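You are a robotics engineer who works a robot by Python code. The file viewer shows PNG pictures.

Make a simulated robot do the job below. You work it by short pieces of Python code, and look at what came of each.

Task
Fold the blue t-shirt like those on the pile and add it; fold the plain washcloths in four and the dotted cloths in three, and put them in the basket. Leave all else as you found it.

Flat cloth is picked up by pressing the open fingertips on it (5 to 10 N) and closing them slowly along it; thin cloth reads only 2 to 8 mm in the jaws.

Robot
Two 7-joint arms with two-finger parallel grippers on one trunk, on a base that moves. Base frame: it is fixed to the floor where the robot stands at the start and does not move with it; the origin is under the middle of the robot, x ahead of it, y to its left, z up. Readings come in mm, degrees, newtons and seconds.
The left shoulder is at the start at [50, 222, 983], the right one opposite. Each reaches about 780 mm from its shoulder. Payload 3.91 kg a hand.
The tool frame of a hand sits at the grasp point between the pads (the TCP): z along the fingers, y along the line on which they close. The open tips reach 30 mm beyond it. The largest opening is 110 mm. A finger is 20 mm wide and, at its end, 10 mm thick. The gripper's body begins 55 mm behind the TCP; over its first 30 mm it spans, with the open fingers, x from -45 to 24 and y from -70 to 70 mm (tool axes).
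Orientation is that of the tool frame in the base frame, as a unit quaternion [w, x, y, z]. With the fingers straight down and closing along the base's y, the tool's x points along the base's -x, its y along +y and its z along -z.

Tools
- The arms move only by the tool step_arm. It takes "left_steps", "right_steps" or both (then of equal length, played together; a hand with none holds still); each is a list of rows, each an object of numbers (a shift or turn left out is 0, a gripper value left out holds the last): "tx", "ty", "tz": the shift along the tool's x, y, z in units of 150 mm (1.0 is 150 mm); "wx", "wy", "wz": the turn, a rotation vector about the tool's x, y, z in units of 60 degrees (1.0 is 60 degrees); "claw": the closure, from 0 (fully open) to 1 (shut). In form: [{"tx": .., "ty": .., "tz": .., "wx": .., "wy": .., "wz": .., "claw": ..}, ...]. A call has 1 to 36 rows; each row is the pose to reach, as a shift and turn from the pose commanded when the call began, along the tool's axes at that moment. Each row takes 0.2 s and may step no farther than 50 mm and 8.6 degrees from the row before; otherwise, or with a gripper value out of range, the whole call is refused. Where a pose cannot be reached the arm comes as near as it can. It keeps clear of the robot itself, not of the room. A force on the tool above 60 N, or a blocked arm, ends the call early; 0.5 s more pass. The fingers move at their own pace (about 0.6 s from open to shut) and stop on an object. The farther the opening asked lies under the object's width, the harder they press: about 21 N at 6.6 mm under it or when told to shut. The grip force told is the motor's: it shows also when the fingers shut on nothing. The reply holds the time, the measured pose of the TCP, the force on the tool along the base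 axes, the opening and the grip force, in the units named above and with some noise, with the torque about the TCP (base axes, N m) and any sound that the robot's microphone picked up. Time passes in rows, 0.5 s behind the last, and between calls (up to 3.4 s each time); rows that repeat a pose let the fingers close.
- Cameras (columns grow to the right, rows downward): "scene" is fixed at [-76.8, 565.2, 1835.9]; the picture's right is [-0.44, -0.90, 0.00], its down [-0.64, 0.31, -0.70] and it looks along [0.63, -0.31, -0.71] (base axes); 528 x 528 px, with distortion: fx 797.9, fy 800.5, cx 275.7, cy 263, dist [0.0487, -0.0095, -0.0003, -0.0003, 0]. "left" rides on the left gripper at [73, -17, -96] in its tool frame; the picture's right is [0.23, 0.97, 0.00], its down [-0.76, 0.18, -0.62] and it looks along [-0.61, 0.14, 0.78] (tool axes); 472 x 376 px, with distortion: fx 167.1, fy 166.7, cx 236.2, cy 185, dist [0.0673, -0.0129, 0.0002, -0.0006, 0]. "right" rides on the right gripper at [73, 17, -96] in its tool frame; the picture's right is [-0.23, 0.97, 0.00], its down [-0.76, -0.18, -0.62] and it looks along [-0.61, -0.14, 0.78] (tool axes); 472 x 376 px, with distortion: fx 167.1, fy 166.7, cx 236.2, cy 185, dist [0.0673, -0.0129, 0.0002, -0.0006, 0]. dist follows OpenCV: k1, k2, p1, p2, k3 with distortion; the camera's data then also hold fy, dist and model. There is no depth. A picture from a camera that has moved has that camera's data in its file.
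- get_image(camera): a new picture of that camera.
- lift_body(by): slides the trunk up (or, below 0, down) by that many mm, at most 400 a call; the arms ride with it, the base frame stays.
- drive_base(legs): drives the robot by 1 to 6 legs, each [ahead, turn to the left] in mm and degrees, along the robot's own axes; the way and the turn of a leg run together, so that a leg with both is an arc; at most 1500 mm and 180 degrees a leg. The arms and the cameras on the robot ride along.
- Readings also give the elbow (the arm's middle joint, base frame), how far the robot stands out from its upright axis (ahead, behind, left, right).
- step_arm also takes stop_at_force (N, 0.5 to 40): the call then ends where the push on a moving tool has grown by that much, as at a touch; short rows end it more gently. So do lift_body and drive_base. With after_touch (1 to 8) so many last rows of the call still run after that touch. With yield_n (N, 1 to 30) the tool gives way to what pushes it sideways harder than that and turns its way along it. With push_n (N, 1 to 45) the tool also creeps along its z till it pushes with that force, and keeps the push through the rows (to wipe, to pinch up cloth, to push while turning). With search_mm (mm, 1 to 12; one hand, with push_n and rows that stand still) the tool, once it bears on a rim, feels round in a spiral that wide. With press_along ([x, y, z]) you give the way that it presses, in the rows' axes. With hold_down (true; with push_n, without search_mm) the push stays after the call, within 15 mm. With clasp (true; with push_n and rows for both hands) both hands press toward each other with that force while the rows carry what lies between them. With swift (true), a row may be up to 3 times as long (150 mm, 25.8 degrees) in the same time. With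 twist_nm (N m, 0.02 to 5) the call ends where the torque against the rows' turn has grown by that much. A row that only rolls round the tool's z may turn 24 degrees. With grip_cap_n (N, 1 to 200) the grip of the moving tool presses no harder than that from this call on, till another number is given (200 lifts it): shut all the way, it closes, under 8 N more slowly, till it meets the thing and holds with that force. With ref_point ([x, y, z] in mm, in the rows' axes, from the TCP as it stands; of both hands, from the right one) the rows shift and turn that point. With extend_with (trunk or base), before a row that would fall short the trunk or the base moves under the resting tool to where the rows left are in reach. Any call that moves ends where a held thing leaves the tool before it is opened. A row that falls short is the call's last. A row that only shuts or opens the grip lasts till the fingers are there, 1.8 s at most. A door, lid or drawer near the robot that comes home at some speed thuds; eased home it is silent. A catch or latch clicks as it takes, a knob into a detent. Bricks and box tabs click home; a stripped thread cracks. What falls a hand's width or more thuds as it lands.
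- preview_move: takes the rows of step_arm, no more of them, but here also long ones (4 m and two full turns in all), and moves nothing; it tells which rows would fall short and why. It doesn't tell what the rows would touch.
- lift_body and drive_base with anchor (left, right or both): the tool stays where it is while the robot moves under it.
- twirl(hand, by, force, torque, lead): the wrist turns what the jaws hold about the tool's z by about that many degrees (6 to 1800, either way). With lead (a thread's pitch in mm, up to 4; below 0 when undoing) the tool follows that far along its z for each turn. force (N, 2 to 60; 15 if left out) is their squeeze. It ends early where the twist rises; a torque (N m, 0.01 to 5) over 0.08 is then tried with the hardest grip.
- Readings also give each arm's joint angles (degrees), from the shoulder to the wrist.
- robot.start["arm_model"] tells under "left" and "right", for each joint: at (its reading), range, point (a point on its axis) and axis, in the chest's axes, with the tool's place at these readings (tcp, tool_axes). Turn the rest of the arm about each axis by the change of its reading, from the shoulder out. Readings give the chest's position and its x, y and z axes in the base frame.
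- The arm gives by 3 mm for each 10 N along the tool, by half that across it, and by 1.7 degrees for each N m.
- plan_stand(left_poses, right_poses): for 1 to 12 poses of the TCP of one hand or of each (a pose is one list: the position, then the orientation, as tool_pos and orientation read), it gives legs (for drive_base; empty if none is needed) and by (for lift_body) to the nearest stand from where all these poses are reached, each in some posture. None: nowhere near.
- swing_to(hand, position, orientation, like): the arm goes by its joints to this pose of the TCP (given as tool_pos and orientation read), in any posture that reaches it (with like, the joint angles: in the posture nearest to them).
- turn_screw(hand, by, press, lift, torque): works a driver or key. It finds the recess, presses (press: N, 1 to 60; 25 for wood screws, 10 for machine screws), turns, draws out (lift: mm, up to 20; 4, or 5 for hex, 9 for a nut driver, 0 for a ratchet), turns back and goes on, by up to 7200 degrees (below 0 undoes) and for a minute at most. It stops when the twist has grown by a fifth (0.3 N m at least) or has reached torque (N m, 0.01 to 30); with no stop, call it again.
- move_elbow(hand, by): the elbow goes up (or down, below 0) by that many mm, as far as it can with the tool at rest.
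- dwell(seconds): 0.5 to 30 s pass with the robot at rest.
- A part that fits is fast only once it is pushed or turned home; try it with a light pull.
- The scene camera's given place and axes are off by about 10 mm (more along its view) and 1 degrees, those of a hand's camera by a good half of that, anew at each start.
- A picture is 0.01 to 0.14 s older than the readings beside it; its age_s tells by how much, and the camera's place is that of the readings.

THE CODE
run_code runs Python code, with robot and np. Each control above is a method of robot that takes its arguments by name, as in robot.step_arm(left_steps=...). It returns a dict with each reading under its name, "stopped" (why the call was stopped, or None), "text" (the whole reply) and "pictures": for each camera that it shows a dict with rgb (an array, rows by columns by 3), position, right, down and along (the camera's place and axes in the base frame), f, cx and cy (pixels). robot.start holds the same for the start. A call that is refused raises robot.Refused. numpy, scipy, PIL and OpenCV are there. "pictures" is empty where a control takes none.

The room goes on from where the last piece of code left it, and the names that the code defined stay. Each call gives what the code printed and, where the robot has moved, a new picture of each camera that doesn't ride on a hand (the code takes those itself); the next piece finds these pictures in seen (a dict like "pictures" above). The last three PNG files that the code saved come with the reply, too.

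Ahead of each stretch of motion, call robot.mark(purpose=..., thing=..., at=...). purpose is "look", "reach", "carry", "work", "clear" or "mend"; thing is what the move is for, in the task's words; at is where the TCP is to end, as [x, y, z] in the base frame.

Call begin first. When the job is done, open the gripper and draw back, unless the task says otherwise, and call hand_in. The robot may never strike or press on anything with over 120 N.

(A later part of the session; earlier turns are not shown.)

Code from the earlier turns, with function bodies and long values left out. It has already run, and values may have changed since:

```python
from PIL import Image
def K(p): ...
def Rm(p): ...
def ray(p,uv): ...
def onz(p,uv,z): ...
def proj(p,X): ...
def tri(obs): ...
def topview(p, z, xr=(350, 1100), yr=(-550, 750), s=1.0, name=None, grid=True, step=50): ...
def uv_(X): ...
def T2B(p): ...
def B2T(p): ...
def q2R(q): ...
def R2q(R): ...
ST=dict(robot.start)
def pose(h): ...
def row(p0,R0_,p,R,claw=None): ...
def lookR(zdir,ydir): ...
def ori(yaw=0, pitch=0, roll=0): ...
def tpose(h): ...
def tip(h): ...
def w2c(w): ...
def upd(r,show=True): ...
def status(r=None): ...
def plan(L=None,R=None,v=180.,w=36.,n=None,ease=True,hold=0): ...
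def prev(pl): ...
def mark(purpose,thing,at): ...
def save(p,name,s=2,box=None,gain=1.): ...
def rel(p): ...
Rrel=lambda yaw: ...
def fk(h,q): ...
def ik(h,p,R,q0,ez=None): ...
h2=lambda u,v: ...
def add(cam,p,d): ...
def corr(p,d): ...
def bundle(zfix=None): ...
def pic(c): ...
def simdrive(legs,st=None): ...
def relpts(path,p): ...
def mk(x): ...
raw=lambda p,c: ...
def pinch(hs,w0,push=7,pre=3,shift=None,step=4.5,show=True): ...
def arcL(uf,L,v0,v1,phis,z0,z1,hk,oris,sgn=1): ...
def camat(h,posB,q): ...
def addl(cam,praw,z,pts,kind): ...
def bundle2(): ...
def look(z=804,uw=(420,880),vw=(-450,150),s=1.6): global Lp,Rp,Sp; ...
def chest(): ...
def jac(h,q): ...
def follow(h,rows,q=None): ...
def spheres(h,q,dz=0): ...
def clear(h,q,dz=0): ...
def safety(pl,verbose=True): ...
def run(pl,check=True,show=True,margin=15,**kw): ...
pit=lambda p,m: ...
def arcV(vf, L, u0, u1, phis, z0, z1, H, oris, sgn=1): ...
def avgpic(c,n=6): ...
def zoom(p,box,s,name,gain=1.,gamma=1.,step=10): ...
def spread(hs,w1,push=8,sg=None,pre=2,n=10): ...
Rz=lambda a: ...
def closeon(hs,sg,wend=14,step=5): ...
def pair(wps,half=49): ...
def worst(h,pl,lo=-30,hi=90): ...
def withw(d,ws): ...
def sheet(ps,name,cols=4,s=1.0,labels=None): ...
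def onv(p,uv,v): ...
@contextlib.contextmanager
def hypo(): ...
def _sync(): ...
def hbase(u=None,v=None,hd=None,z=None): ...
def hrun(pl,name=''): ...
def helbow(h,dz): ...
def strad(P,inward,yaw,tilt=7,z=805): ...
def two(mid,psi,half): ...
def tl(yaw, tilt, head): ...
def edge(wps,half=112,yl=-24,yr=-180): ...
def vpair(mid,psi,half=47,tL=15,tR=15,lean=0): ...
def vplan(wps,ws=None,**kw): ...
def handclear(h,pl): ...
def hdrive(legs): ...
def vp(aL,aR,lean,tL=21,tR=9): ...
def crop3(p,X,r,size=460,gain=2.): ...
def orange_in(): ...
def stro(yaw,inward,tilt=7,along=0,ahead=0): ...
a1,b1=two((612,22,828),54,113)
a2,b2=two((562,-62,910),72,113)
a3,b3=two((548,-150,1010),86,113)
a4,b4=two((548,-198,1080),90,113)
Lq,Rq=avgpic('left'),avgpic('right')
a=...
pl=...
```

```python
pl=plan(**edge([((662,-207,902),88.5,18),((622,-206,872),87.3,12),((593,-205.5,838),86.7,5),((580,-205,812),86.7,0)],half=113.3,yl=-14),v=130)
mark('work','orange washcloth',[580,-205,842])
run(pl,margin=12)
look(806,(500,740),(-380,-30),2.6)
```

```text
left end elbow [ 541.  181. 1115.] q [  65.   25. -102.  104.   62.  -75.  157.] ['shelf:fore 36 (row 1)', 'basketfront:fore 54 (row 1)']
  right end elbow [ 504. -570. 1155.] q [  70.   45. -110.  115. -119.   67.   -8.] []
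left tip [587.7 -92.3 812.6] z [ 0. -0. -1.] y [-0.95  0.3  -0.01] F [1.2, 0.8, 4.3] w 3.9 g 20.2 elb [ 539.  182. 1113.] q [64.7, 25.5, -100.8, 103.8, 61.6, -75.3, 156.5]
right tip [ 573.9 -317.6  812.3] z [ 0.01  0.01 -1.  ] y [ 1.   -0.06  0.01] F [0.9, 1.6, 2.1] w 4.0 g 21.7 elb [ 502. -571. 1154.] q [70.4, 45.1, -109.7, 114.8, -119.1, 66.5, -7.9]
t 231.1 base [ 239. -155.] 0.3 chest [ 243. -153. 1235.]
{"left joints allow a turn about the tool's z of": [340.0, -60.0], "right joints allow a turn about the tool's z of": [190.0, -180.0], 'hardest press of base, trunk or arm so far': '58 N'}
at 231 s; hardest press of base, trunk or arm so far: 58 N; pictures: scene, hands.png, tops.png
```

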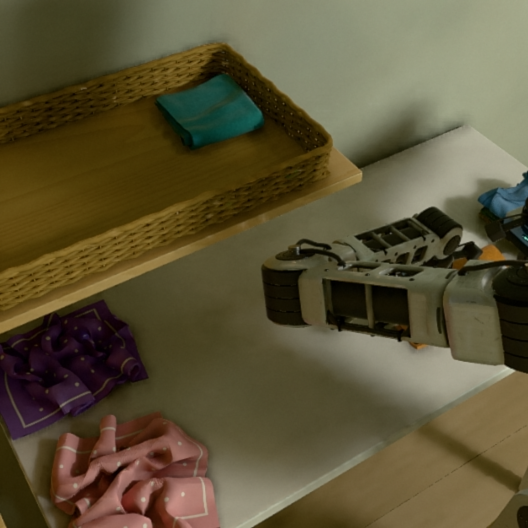

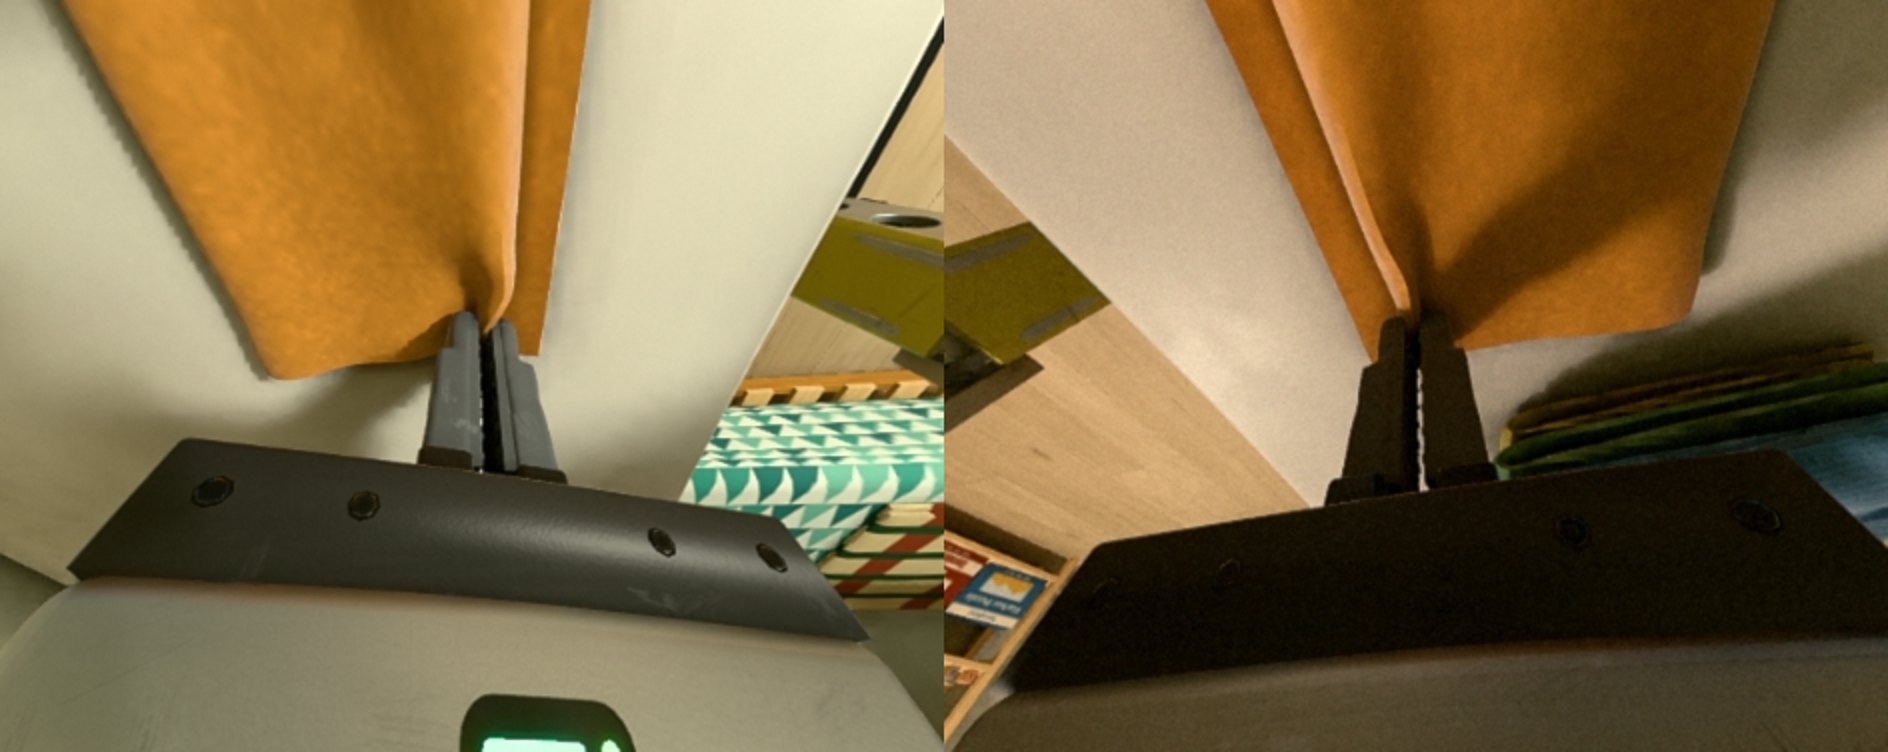

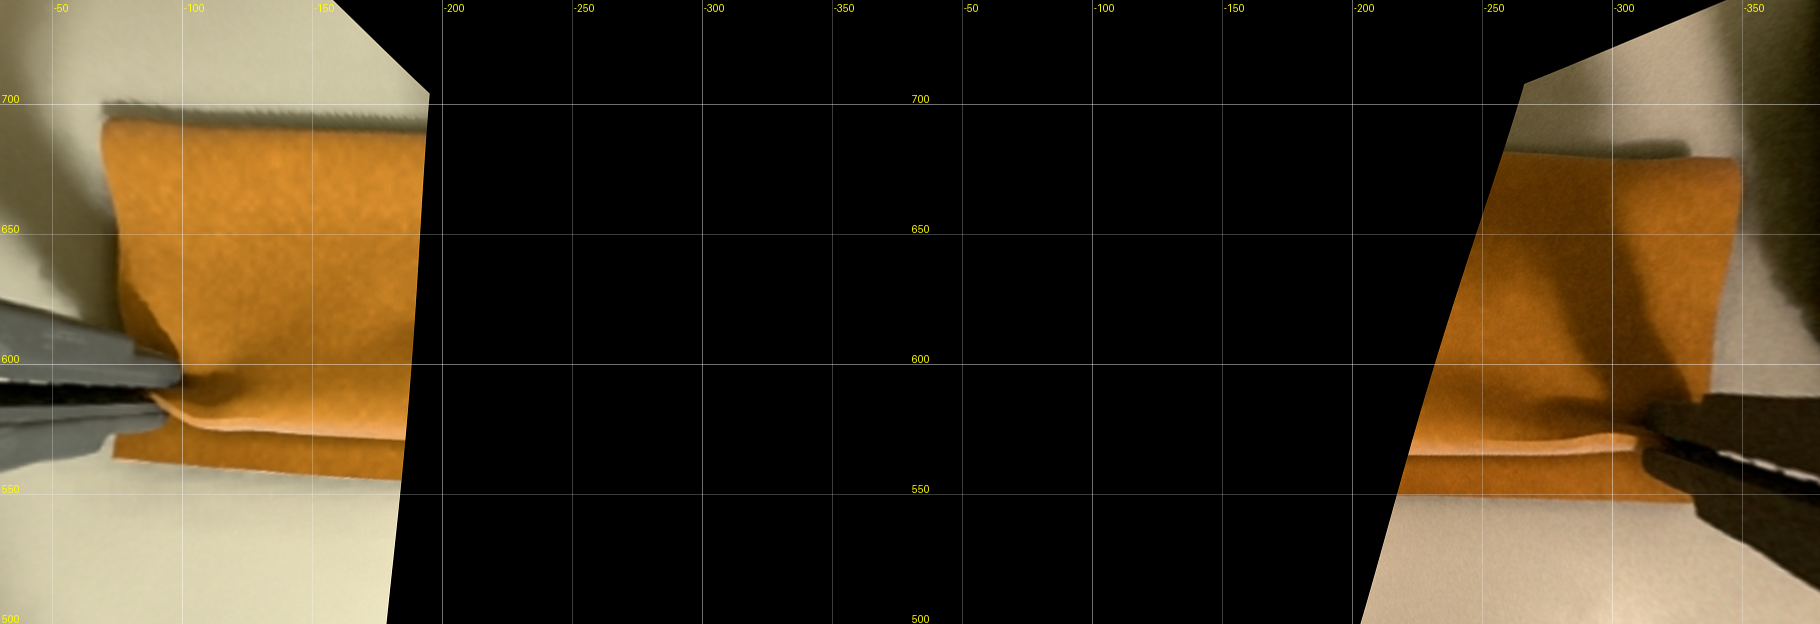

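```python
yl=np.array([-1,0.06,0]);yr=yl
a=np.array([582.5,-92,810]);b=np.array([569,-317.3,810])
pl=plan(L=[(a,None,None),(a+yl*2,None,8),(a+yl*14,None,32),(a+yl*28+[0,0,2],None,32),(a+yl*42+[0,0,4],None,32),([540,-110,850],ori(58),44)],
        R=[(b,None,None),(b+yr*2,None,8),(b+yr*14,None,32),(b+yr*28+[0,0,2],None,32),(b+yr*42+[0,0,4],None,32),([545,-312,855],ori(-78),44)],v=60)
mark('clear','orange washcloth',[542,-205,880])
run(pl,margin=12)
look(806,(500,740),(-380,-30),2.6)
```

```text
left end elbow [ 550.  173. 1127.] q [  68.   24. -102.  115.   63.  -80.  154.] ['shelf:elbow 56 (row 9)', 'basketfront:elbow 68 (row 9)']
  right end elbow [ 503. -579. 1177.] q [  76.   47. -111.  125. -117.   71.  -17.] []
left tip [ 539.4 -109.6  848.9] z [-0.01  0.   -1.  ] y [-0.85  0.53  0.01] F [-0.2, 2.3, -0.8] w 43.3 g 0.1 elb [ 549.  173. 1126.] q [67.8, 23.6, -102.1, 114.8, 62.7, -80.6, 153.5]
right tip [ 544.9 -312.   854.7] z [-0. -0. -1.] y [ 0.98  0.21 -0.  ] F [0.4, 0.9, -0.9] w 42.9 g 0.1 elb [ 501. -579. 1174.] q [75.2, 47.3, -110.0, 125.2, -117.0, 71.7, -17.5]
t 233.3 base [ 239. -155.] 0.3 chest [ 243. -153. 1235.]
{"left joints allow a turn about the tool's z of": [340.0, -50.0], "right joints allow a turn about the tool's z of": [200.0, -170.0], 'hardest press of base, trunk or arm so far': '58 N'}
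at 233 s; hardest press of base, trunk or arm so far: 58 N; pictures: scene, hands.png, tops.png
```

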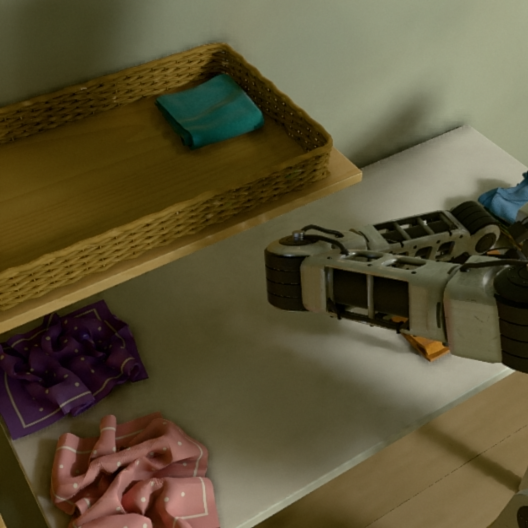

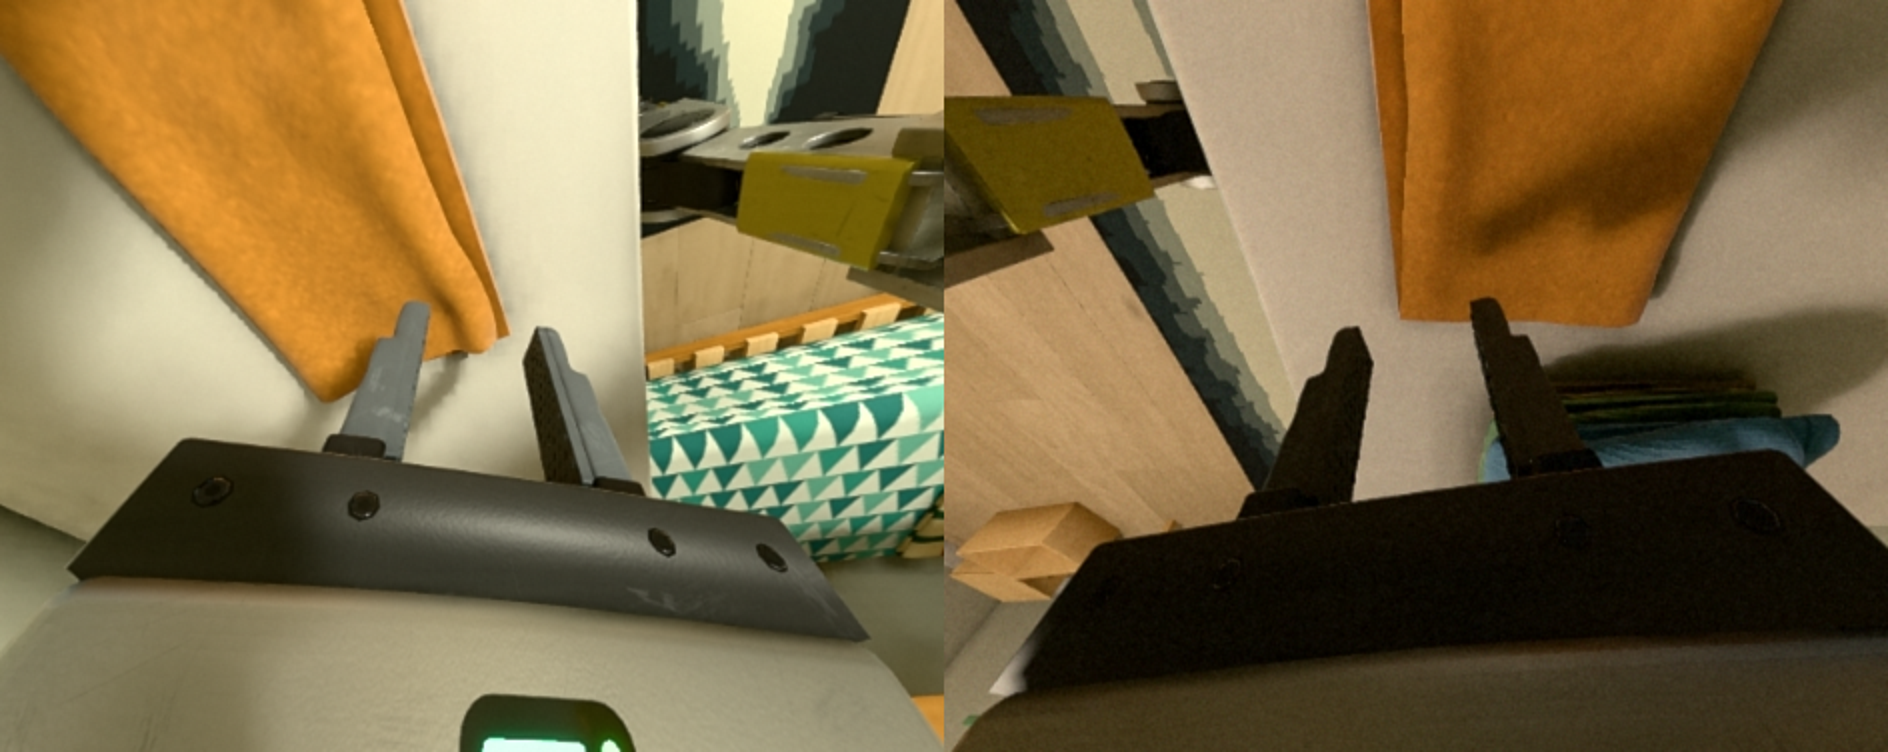

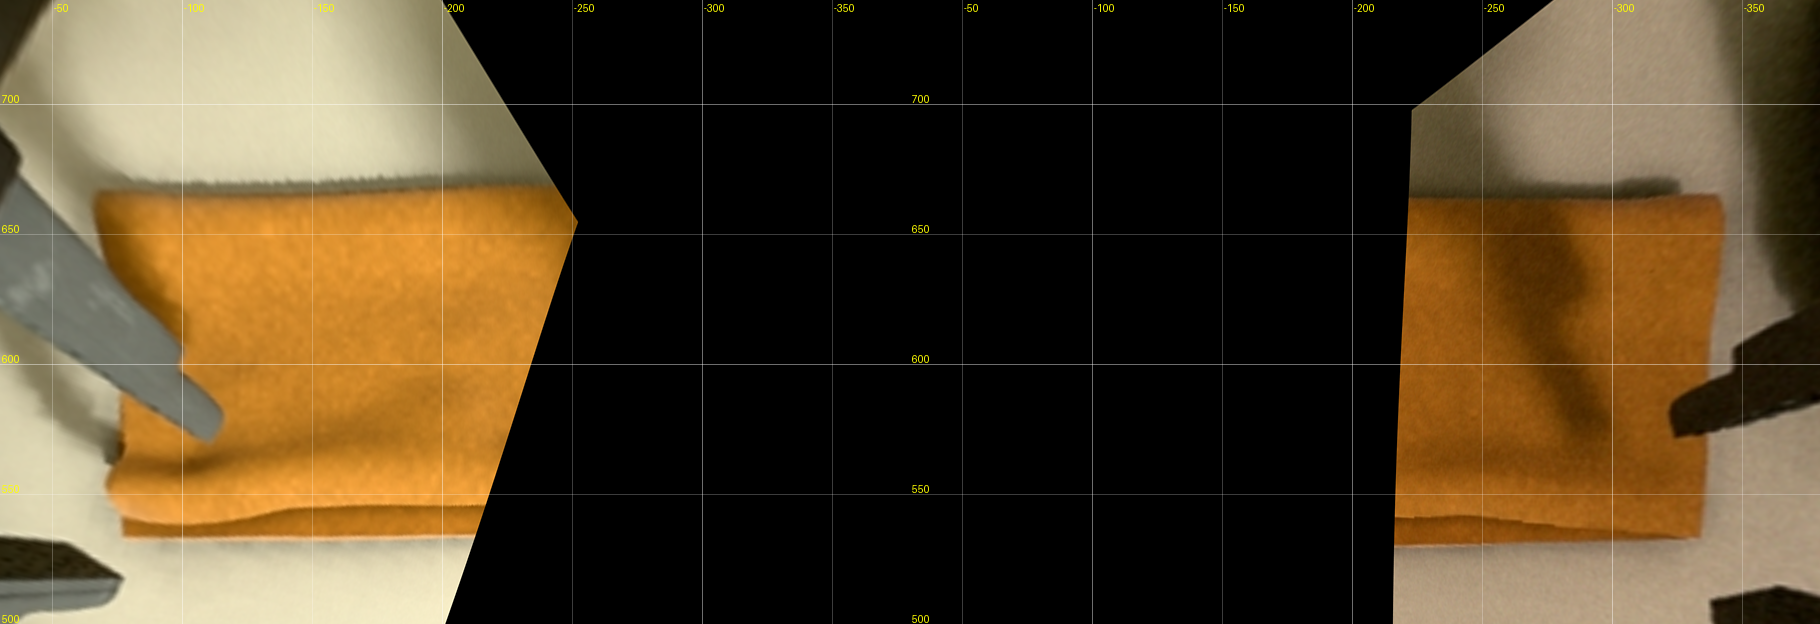

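```python
d=vplan([((603,-206.5,838),-1,46),((603,-206.5,810),-1,46)],[56,56])
d['L'].insert(0,([540,-165,852],ori(25,8,0),52)); d['R'].insert(0,([632,-275,858],ori(-38,-6,0),52))
pl=plan(**d,v=170,w=40)
mark('reach','orange washcloth',[603,-206,838])
run(pl,margin=10)
look(806,(500,740),(-380,-30),2.6)
```

```text
left end elbow [ 571.   52. 1133.] q [  72.   -0. -117.  101.   51.  -74.  113.] ['shelf:elbow 33 (row 9)', 'basketfront:elbow 41 (row 10)']
  right end elbow [ 571. -433. 1143.] q [  73.   15. -106.   74.  -87.   73. -121.] []
left tip [ 557.2 -205.7  810.9] z [ 0.27 -0.01 -0.96] y [ 0.02  1.   -0.  ] F [0.7, 0.5, 2.1] w 55.3 g 0.0 elb [ 571.   52. 1133.] q [71.5, -0.2, -116.4, 100.7, 50.3, -74.7, 113.3]
right tip [ 648.3 -207.4  809.4] z [-0.26 -0.   -0.96] y [ 0.01  1.   -0.01] F [0.9, 1.0, 1.8] w 54.9 g 0.1 elb [ 571. -432. 1142.] q [72.2, 15.2, -105.6, 73.3, -87.6, 73.7, -120.7]
t 236.2 base [ 239. -155.] 0.3 chest [ 243. -153. 1236.]
{"left joints allow a turn about the tool's z of": [300.0, -110.0], "right joints allow a turn about the tool's z of": [290.0, -50.0], 'hardest press of base, trunk or arm so far': '58 N'}
at 236 s; hardest press of base, trunk or arm so far: 58 N; pictures: scene, hands.png, tops.png
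```

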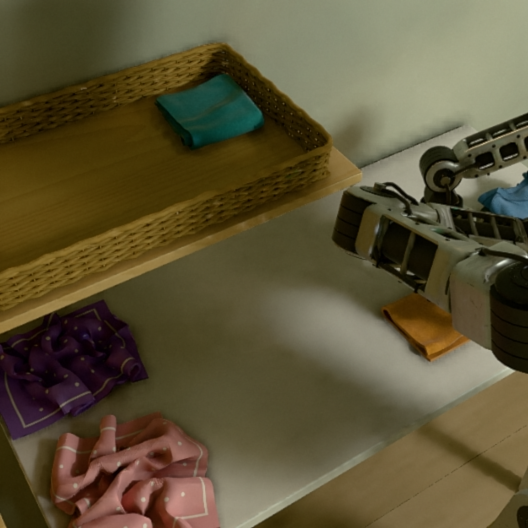

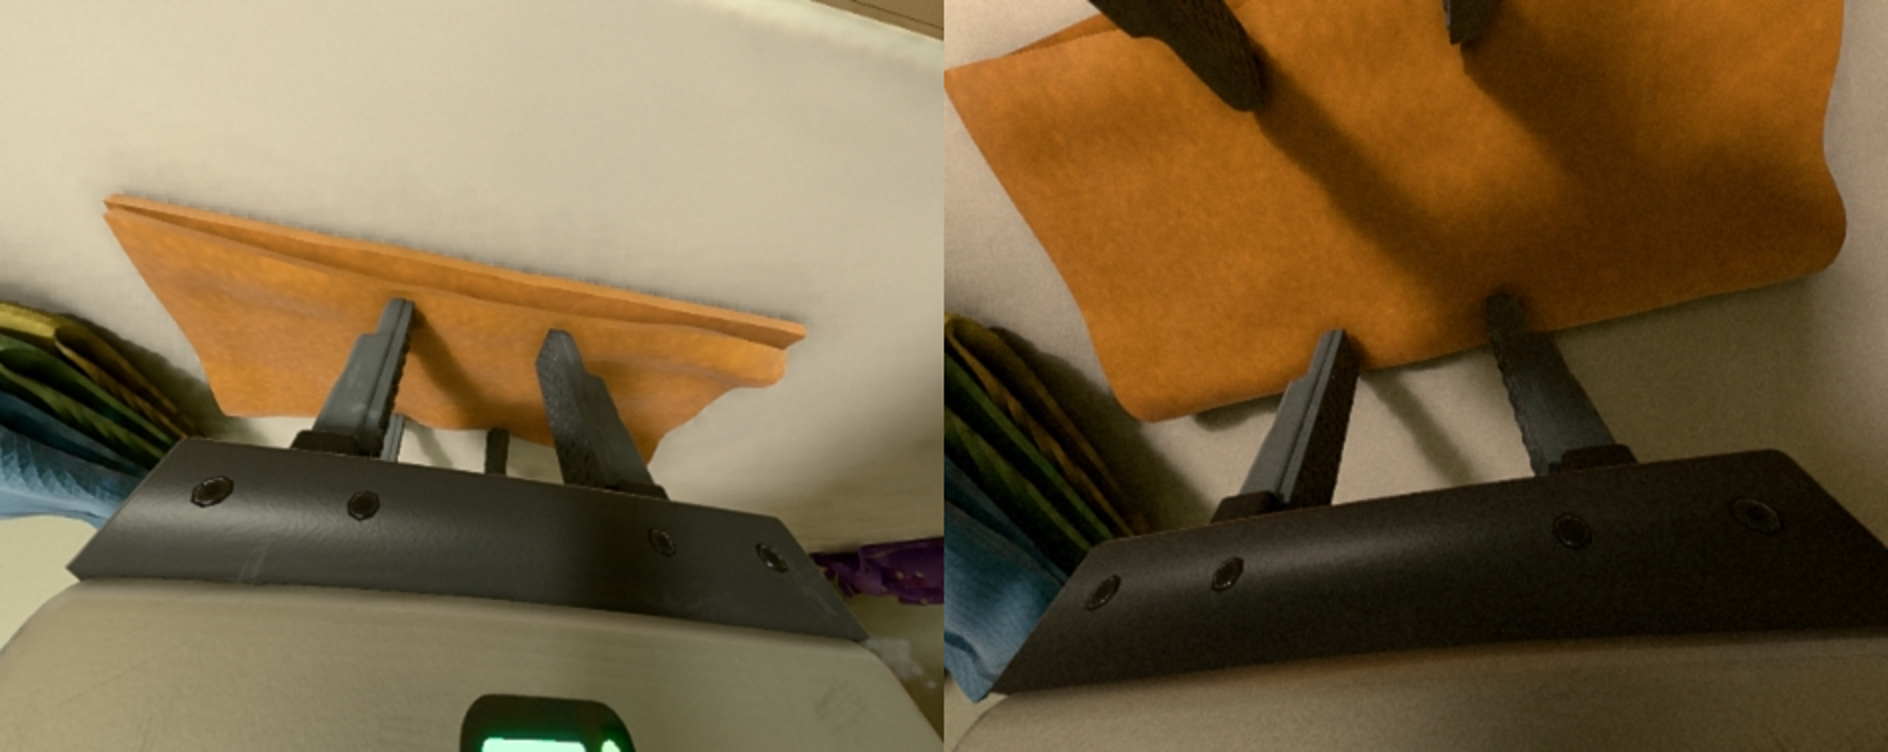

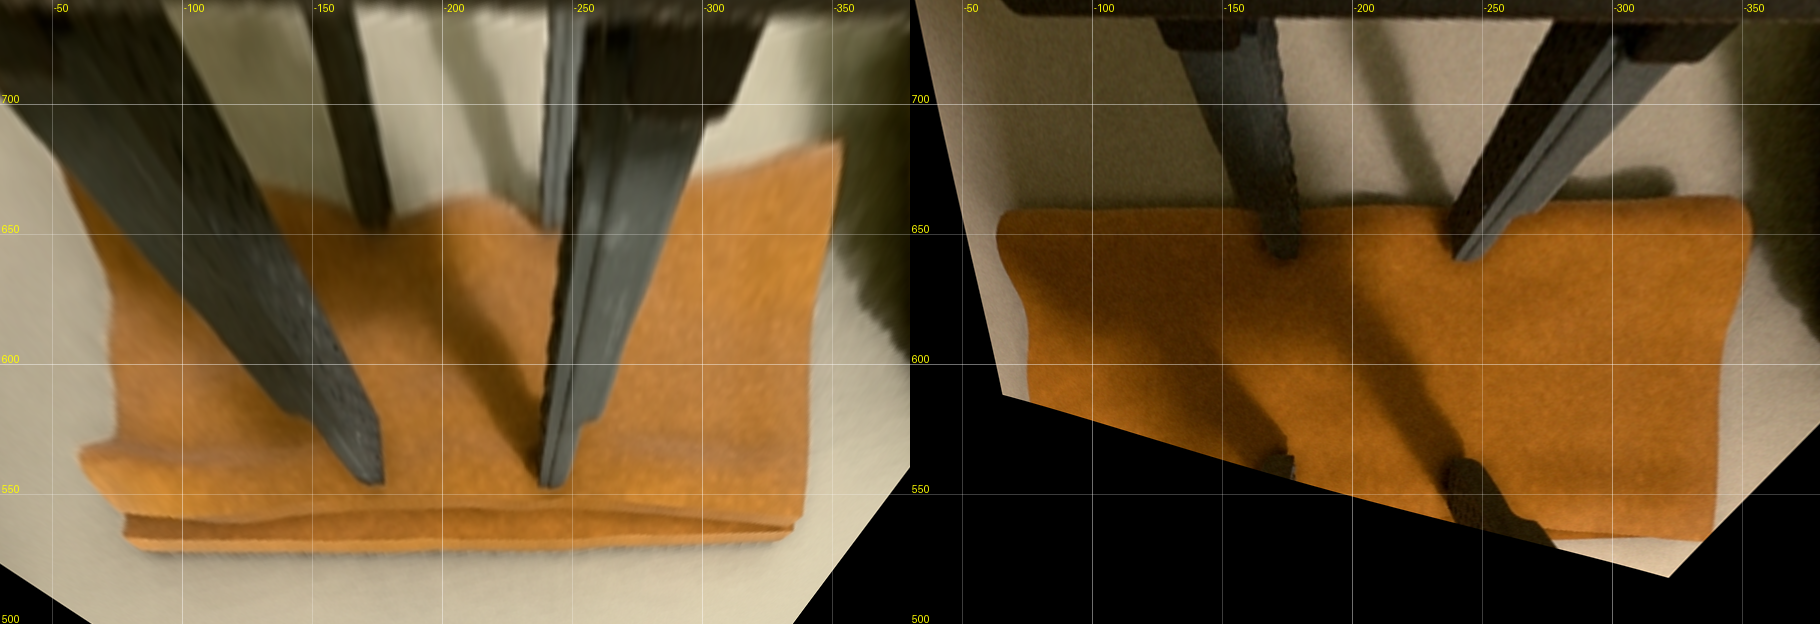

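```python
pinch(['left','right'],56,push=8,pre=3,step=5.5)
look(0)
def lay_near():
    return [((748,104,1228),-90,45.5,22,8,-12),((772,104,1212),-90,45.5,22,8,-10),((793,104,1185),-90,45.5,22,8,-6),((803,104,1160),-90,45.5,22,8,-4),((810,104,1146),-90,45.5,22,8,-3)]
with hypo():
    pl=plan(**vplan([((603,-206,860),-1,44.5),((597,-200,935),-15,44.5),((585,-190,1100),-55,44.5,16,14,10),((585,-175,1300),-97,44.5,20,10,20)]),v=220,w=40)
    hrun(pl,'lift'); hdrive([[85,15]]); print(chest()[0].round(0),tip('left').round(0),tip('right').round(0),B2T(ST['left_elbow']).round(0))
    pl=plan(**vplan([((700,10,1305),-86,44.5,21,9,8),((730,100,1295),-90,44.5,22,8,-8),((730,104,1243),-90,44.5,22,8,-12)]),v=220);[handclear(h,pl) for h in('left','right')];hrun(pl,'over')
    pl=plan(**vplan(lay_near()),v=120);[handclear(h,pl) for h in('left','right')];hrun(pl,'lay')
```

```text
left tip [ 558.6 -206.4  808.3] z [ 0.27 -0.01 -0.96] y [ 0.02  1.   -0.  ] F [0.1, 1.5, 8.8] w 10.4 g 19.3 elb [ 570.   53. 1131.] q [71.1, -0.2, -116.6, 100.2, 49.6, -74.3, 113.0]
right tip [ 647.6 -207.3  806.7] z [-0.26  0.   -0.97] y [ 0.02  1.   -0.  ] F [0.5, 1.4, 7.2] w 8.5 g 21.2 elb [ 571. -433. 1140.] q [71.9, 15.3, -105.7, 73.5, -88.1, 73.1, -120.6]
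t 239.6 base [ 239. -155.] 0.3 chest [ 242. -152. 1236.]
{"left joints allow a turn about the tool's z of": [300.0, -110.0], "right joints allow a turn about the tool's z of": [290.0, -50.0], 'hardest press of base, trunk or arm so far': '58 N'}
-- lift rows 15
  left end elbow [ 524.  208. 1361.] q [116.  31. -65. 109. 111. -92. -13.] ['shelf:elbow 35 (row 1)', 'basketfront:elbow 32 (row 3)']
  right end elbow [ 479. -523. 1416.] q [133.  34. -80. 112. -63.  96.  -0.] []
[ 326. -141. 1236.] [ 658.  -30. 1300.] [ 669. -118. 1300.] [ 505.  280. 1361.]
   left hand to basket {}
   right hand to basket {}
-- over rows 8
  left end elbow [ 500.  284. 1362.] q [ 120.   32. -103.   62.  136. -109.  -65.] []
  right end elbow [ 675. -227. 1367.] q [116.  -5. -88.  48. -55. 102. -13.] []
   ! left err 0 margins [ 46.  53.  44.  37.  27.   3. 107.]
   left hand to basket {}
   right hand to basket {'right': (13, 7)}
-- lay rows 7
  left end elbow [ 536.  270. 1319.] q [ 109.   27. -104.   55.  129.  -93.  -76.] ['basketfront:hand 67 (row 7)']
  right end elbow [ 694. -228. 1324.] q [108.  -4. -96.  48. -66.  90. -22.] ['basketfront:hand 68 (row 7)']
at 240 s; hardest press of base, trunk or arm so far: 58 N; pictures: scene, hands.png
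```

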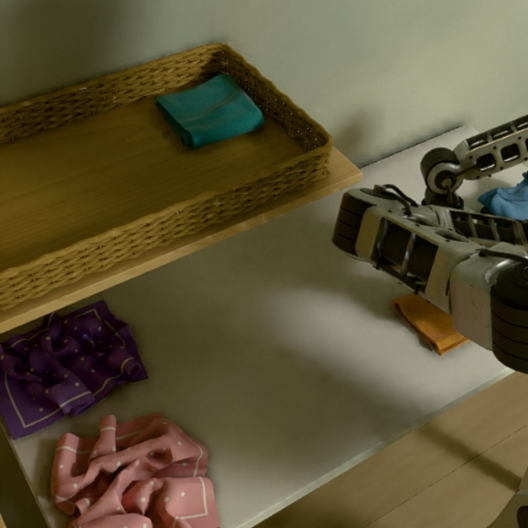

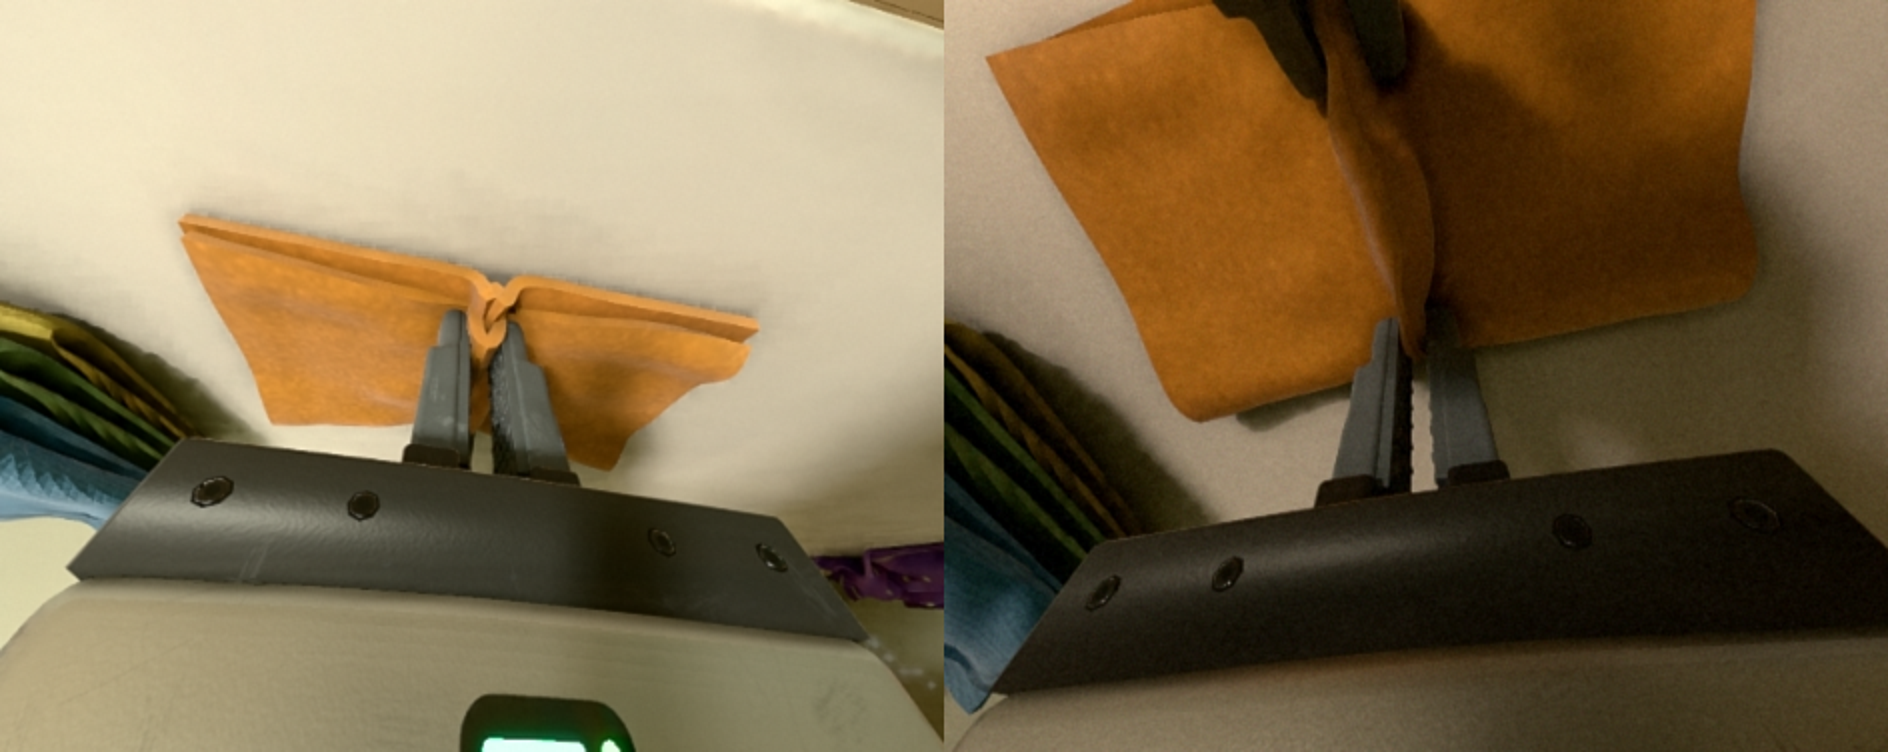

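```python
pl=plan(**vplan([((603,-206,860),-1,44.5),((597,-200,935),-15,44.5),((590,-190,1100),-55,44.5,16,14,10),((595,-175,1303),-97,44.5,20,10,18)]),v=220,w=40)
mark('carry','orange washcloth',[730,104,1273])
run(pl,margin=10,show=False)
print(ST['left_grip_width'],ST['right_grip_width'])
if min(ST['left_grip_width'],ST['right_grip_width'])>6: upd(robot.drive_base(legs=[[83,15]]))
look(0)
pl=plan(**vplan([((712,10,1305),-86,44.5,21,9,8),((738,100,1295),-90,44.5,22,8,-6),((738,106,1243),-90,44.5,22,8,-12)]),v=200);[handclear(h,pl) for h in('left','right')];safety(pl);prev(pl)
```

```text
left end elbow [ 526.  204. 1362.] q [116.  30. -66. 105. 112. -93. -15.] ['shelf:elbow 35 (row 1)', 'basketfront:elbow 32 (row 3)']
  right end elbow [ 483. -520. 1414.] q [132.  33. -81. 108. -62.  96.  -3.] []
9.7 7.6
left tip [ 668.8  -24.5 1300.3] z [ 0.33 -0.29 -0.9 ] y [0.94 0.14 0.3 ] F [0.3, 0.3, -0.4] w 9.7 g 17.8 elb [ 510.  276. 1356.] q [114.7, 29.3, -64.8, 105.1, 110.8, -94.5, -14.7]
right tip [ 679.9 -111.5 1300.2] z [ 0.27  0.21 -0.94] y [0.94 0.13 0.3 ] F [0.0, 1.0, -0.9] w 7.7 g 19.9 elb [ 658. -429. 1413.] q [132.1, 32.9, -80.9, 108.2, -62.5, 96.1, -2.4]
t 245.1 base [ 323. -142.] 15.6 chest [ 326. -141. 1236.]
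{'hardest press of base, trunk or arm so far': '58 N'}
   left hand to basket {}
   right hand to basket {}
  left end elbow [ 509.  278. 1356.] q [ 117.   30.  -99.   58.  133. -111.  -66.] []
  right end elbow [ 675. -221. 1365.] q [116.  -6. -88.  45. -56. 103. -15.] []
rows 8 | every row is in reach
at 246 s; hardest press of base, trunk or arm so far: 58 N; pictures: scene, hands.png
```

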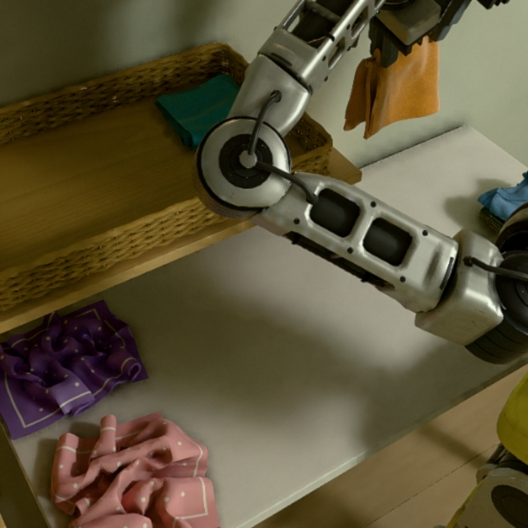

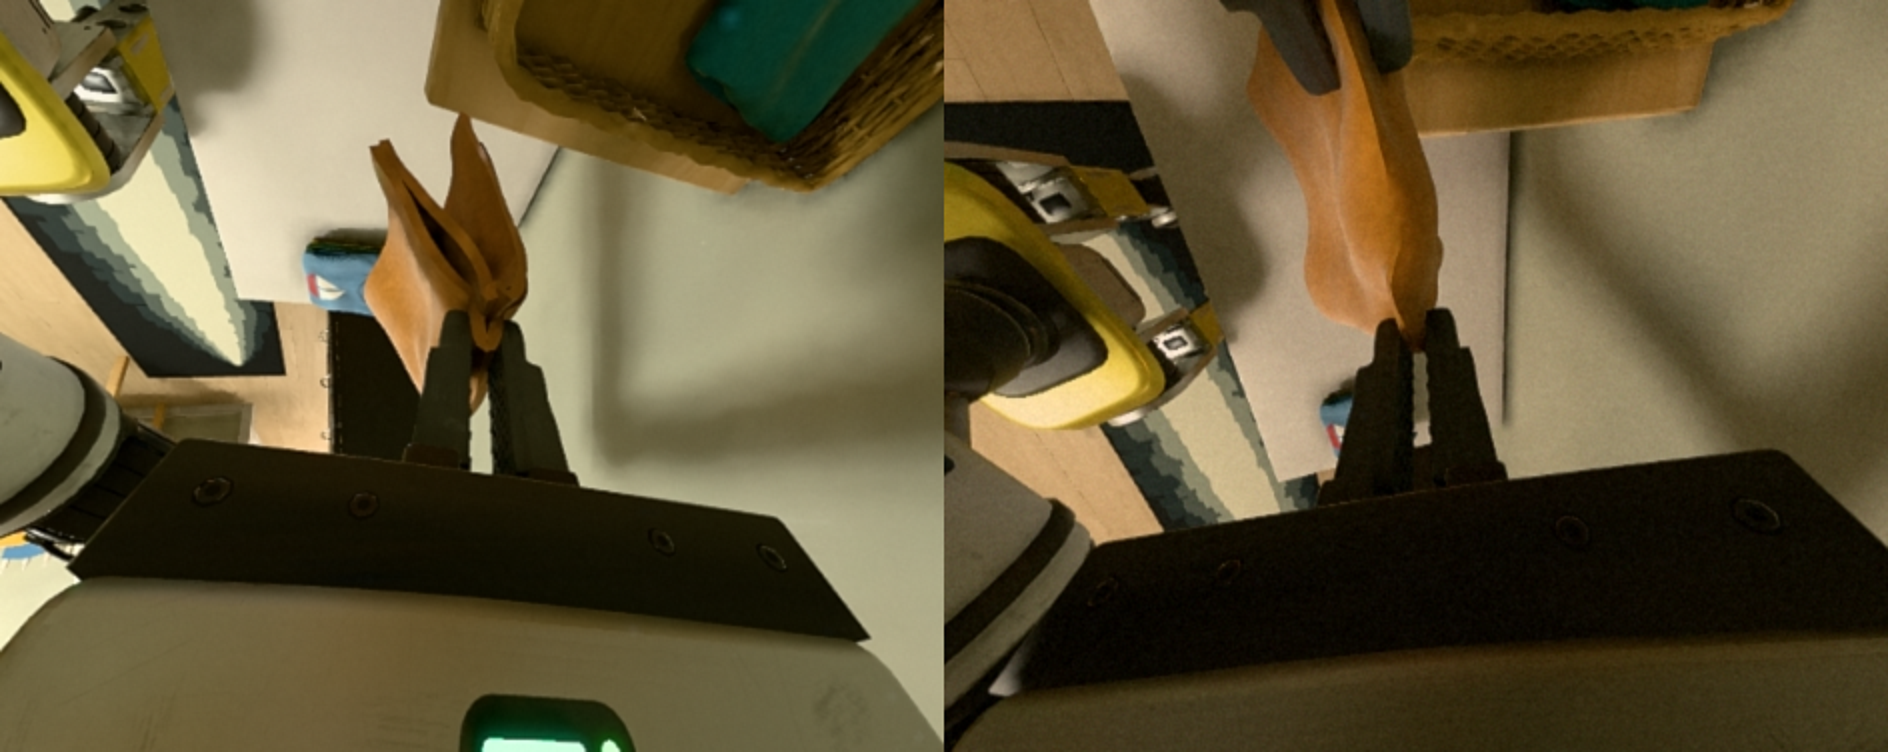

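```python
look(0)
zoom(Sp,(330,20,460,150),7,'z1.png',gain=1.4)
zoom(Lp,(160,40,290,210),6,'z2.png',gain=1.6)
```

```text
at 246 s; hardest press of base, trunk or arm so far: 58 N; pictures: hands.png, z1.png, z2.png
```

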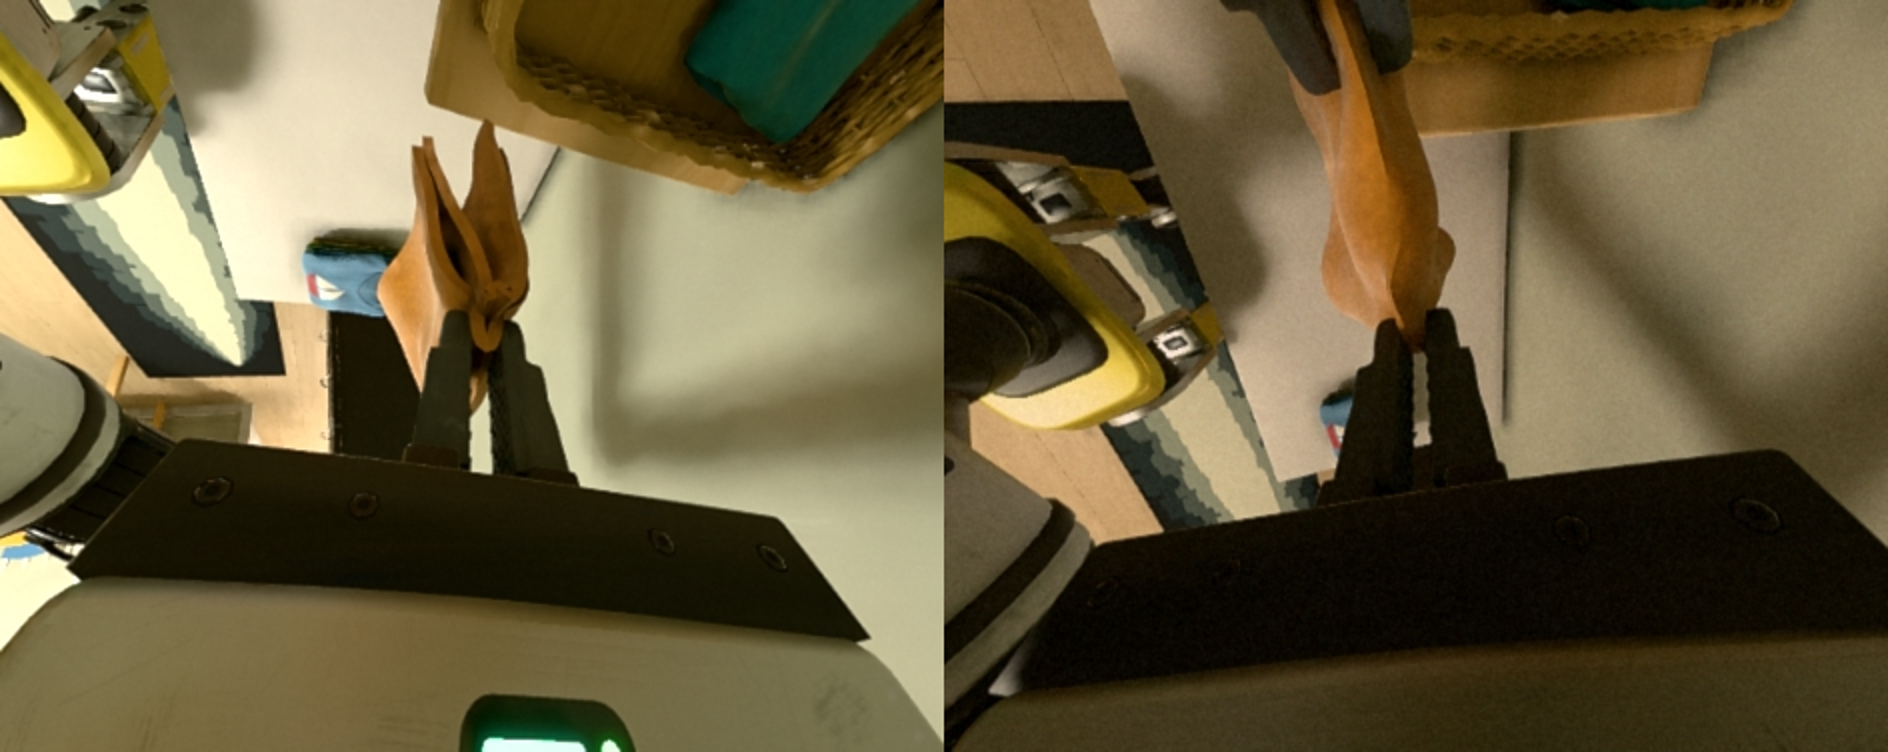

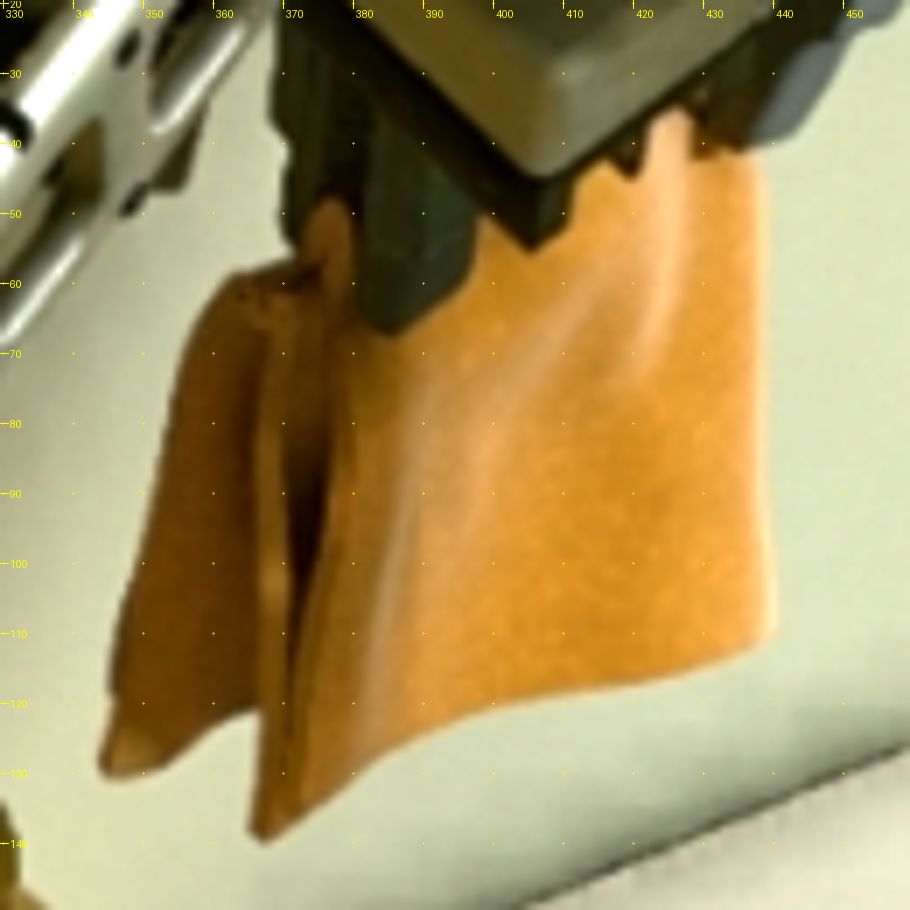

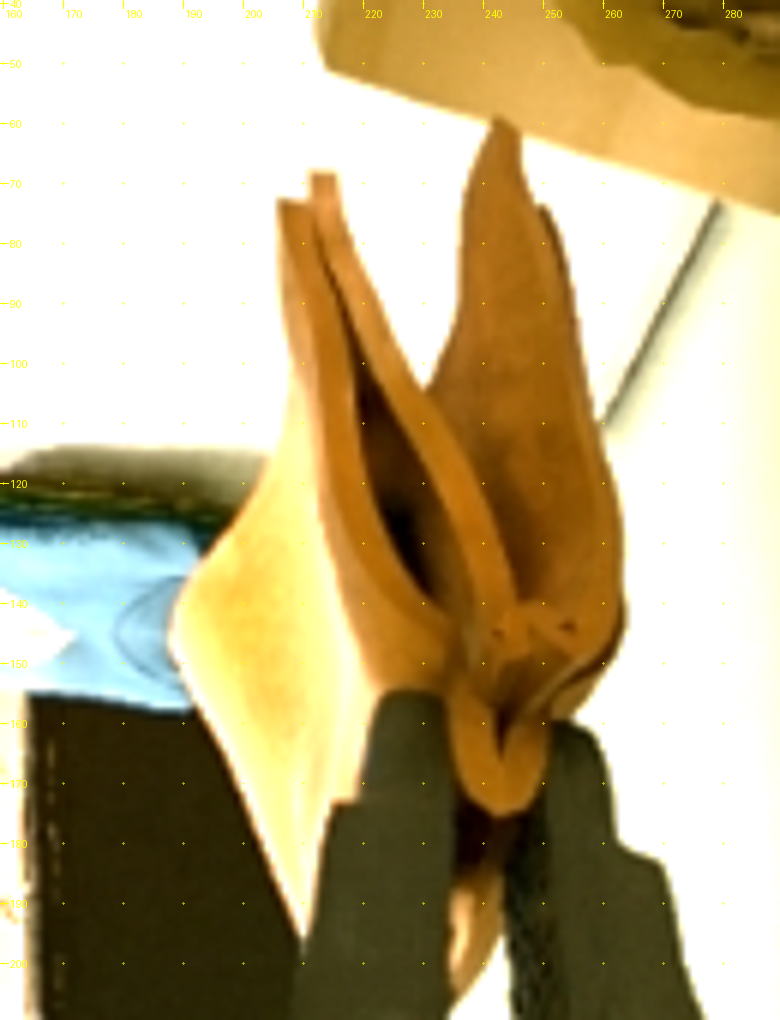

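```python
W=[((655,30,1300),-86,44.5,21,9,12),((645,108,1262),-90,44.5,22,8,4),((690,110,1240),-90,44.5,22,8,-2),((742,110,1220),-90,44.5,22,8,-8),((777,110,1196),-90,44.5,22,8,-10),((797,110,1174),-90,44.5,22,8,-8)]
pl=plan(**vplan(W),v=130);[handclear(h,pl) for h in('left','right')]
mark('carry','orange washcloth',[808,110,1176])
run(pl)
look(1135,(660,900),(0,220),3)
```

```text
left hand to basket {'front': (49, 11)}
   right hand to basket {'front': (51, 11), 'right': (25, 16)}
  left end elbow [ 552.  259. 1289.] q [ 100.   24.  -78.   48.  110. -111.  -71.] []
  right end elbow [ 684. -209. 1331.] q [109.  -8. -94.  39. -62.  97. -24.] []
left tip [ 797.1  154.7 1174.1] z [-0.13 -0.37 -0.92] y [ 0.99  0.   -0.14] F [-0.4, 0.8, 2.6] w 9.1 g 16.7 elb [ 550.  260. 1295.] q [101.5, 24.0, -81.9, 48.1, 113.7, -109.2, -71.7]
right tip [ 796.7   65.5 1173.3] z [-0.14  0.14 -0.98] y [ 0.99  0.   -0.14] F [-0.1, 0.4, 0.2] w 7.5 g 19.7 elb [ 686. -209. 1328.] q [108.5, -7.5, -92.2, 39.3, -63.7, 97.3, -24.1]
t 250.3 base [ 323. -142.] 15.6 chest [ 326. -141. 1236.]
{"left joints allow a turn about the tool's z of": [100.0, -250.0], "right joints allow a turn about the tool's z of": [200.0, -150.0], 'hardest press of base, trunk or arm so far': '58 N'}
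at 250 s; hardest press of base, trunk or arm so far: 58 N; pictures: scene, hands.png, tops.png
```

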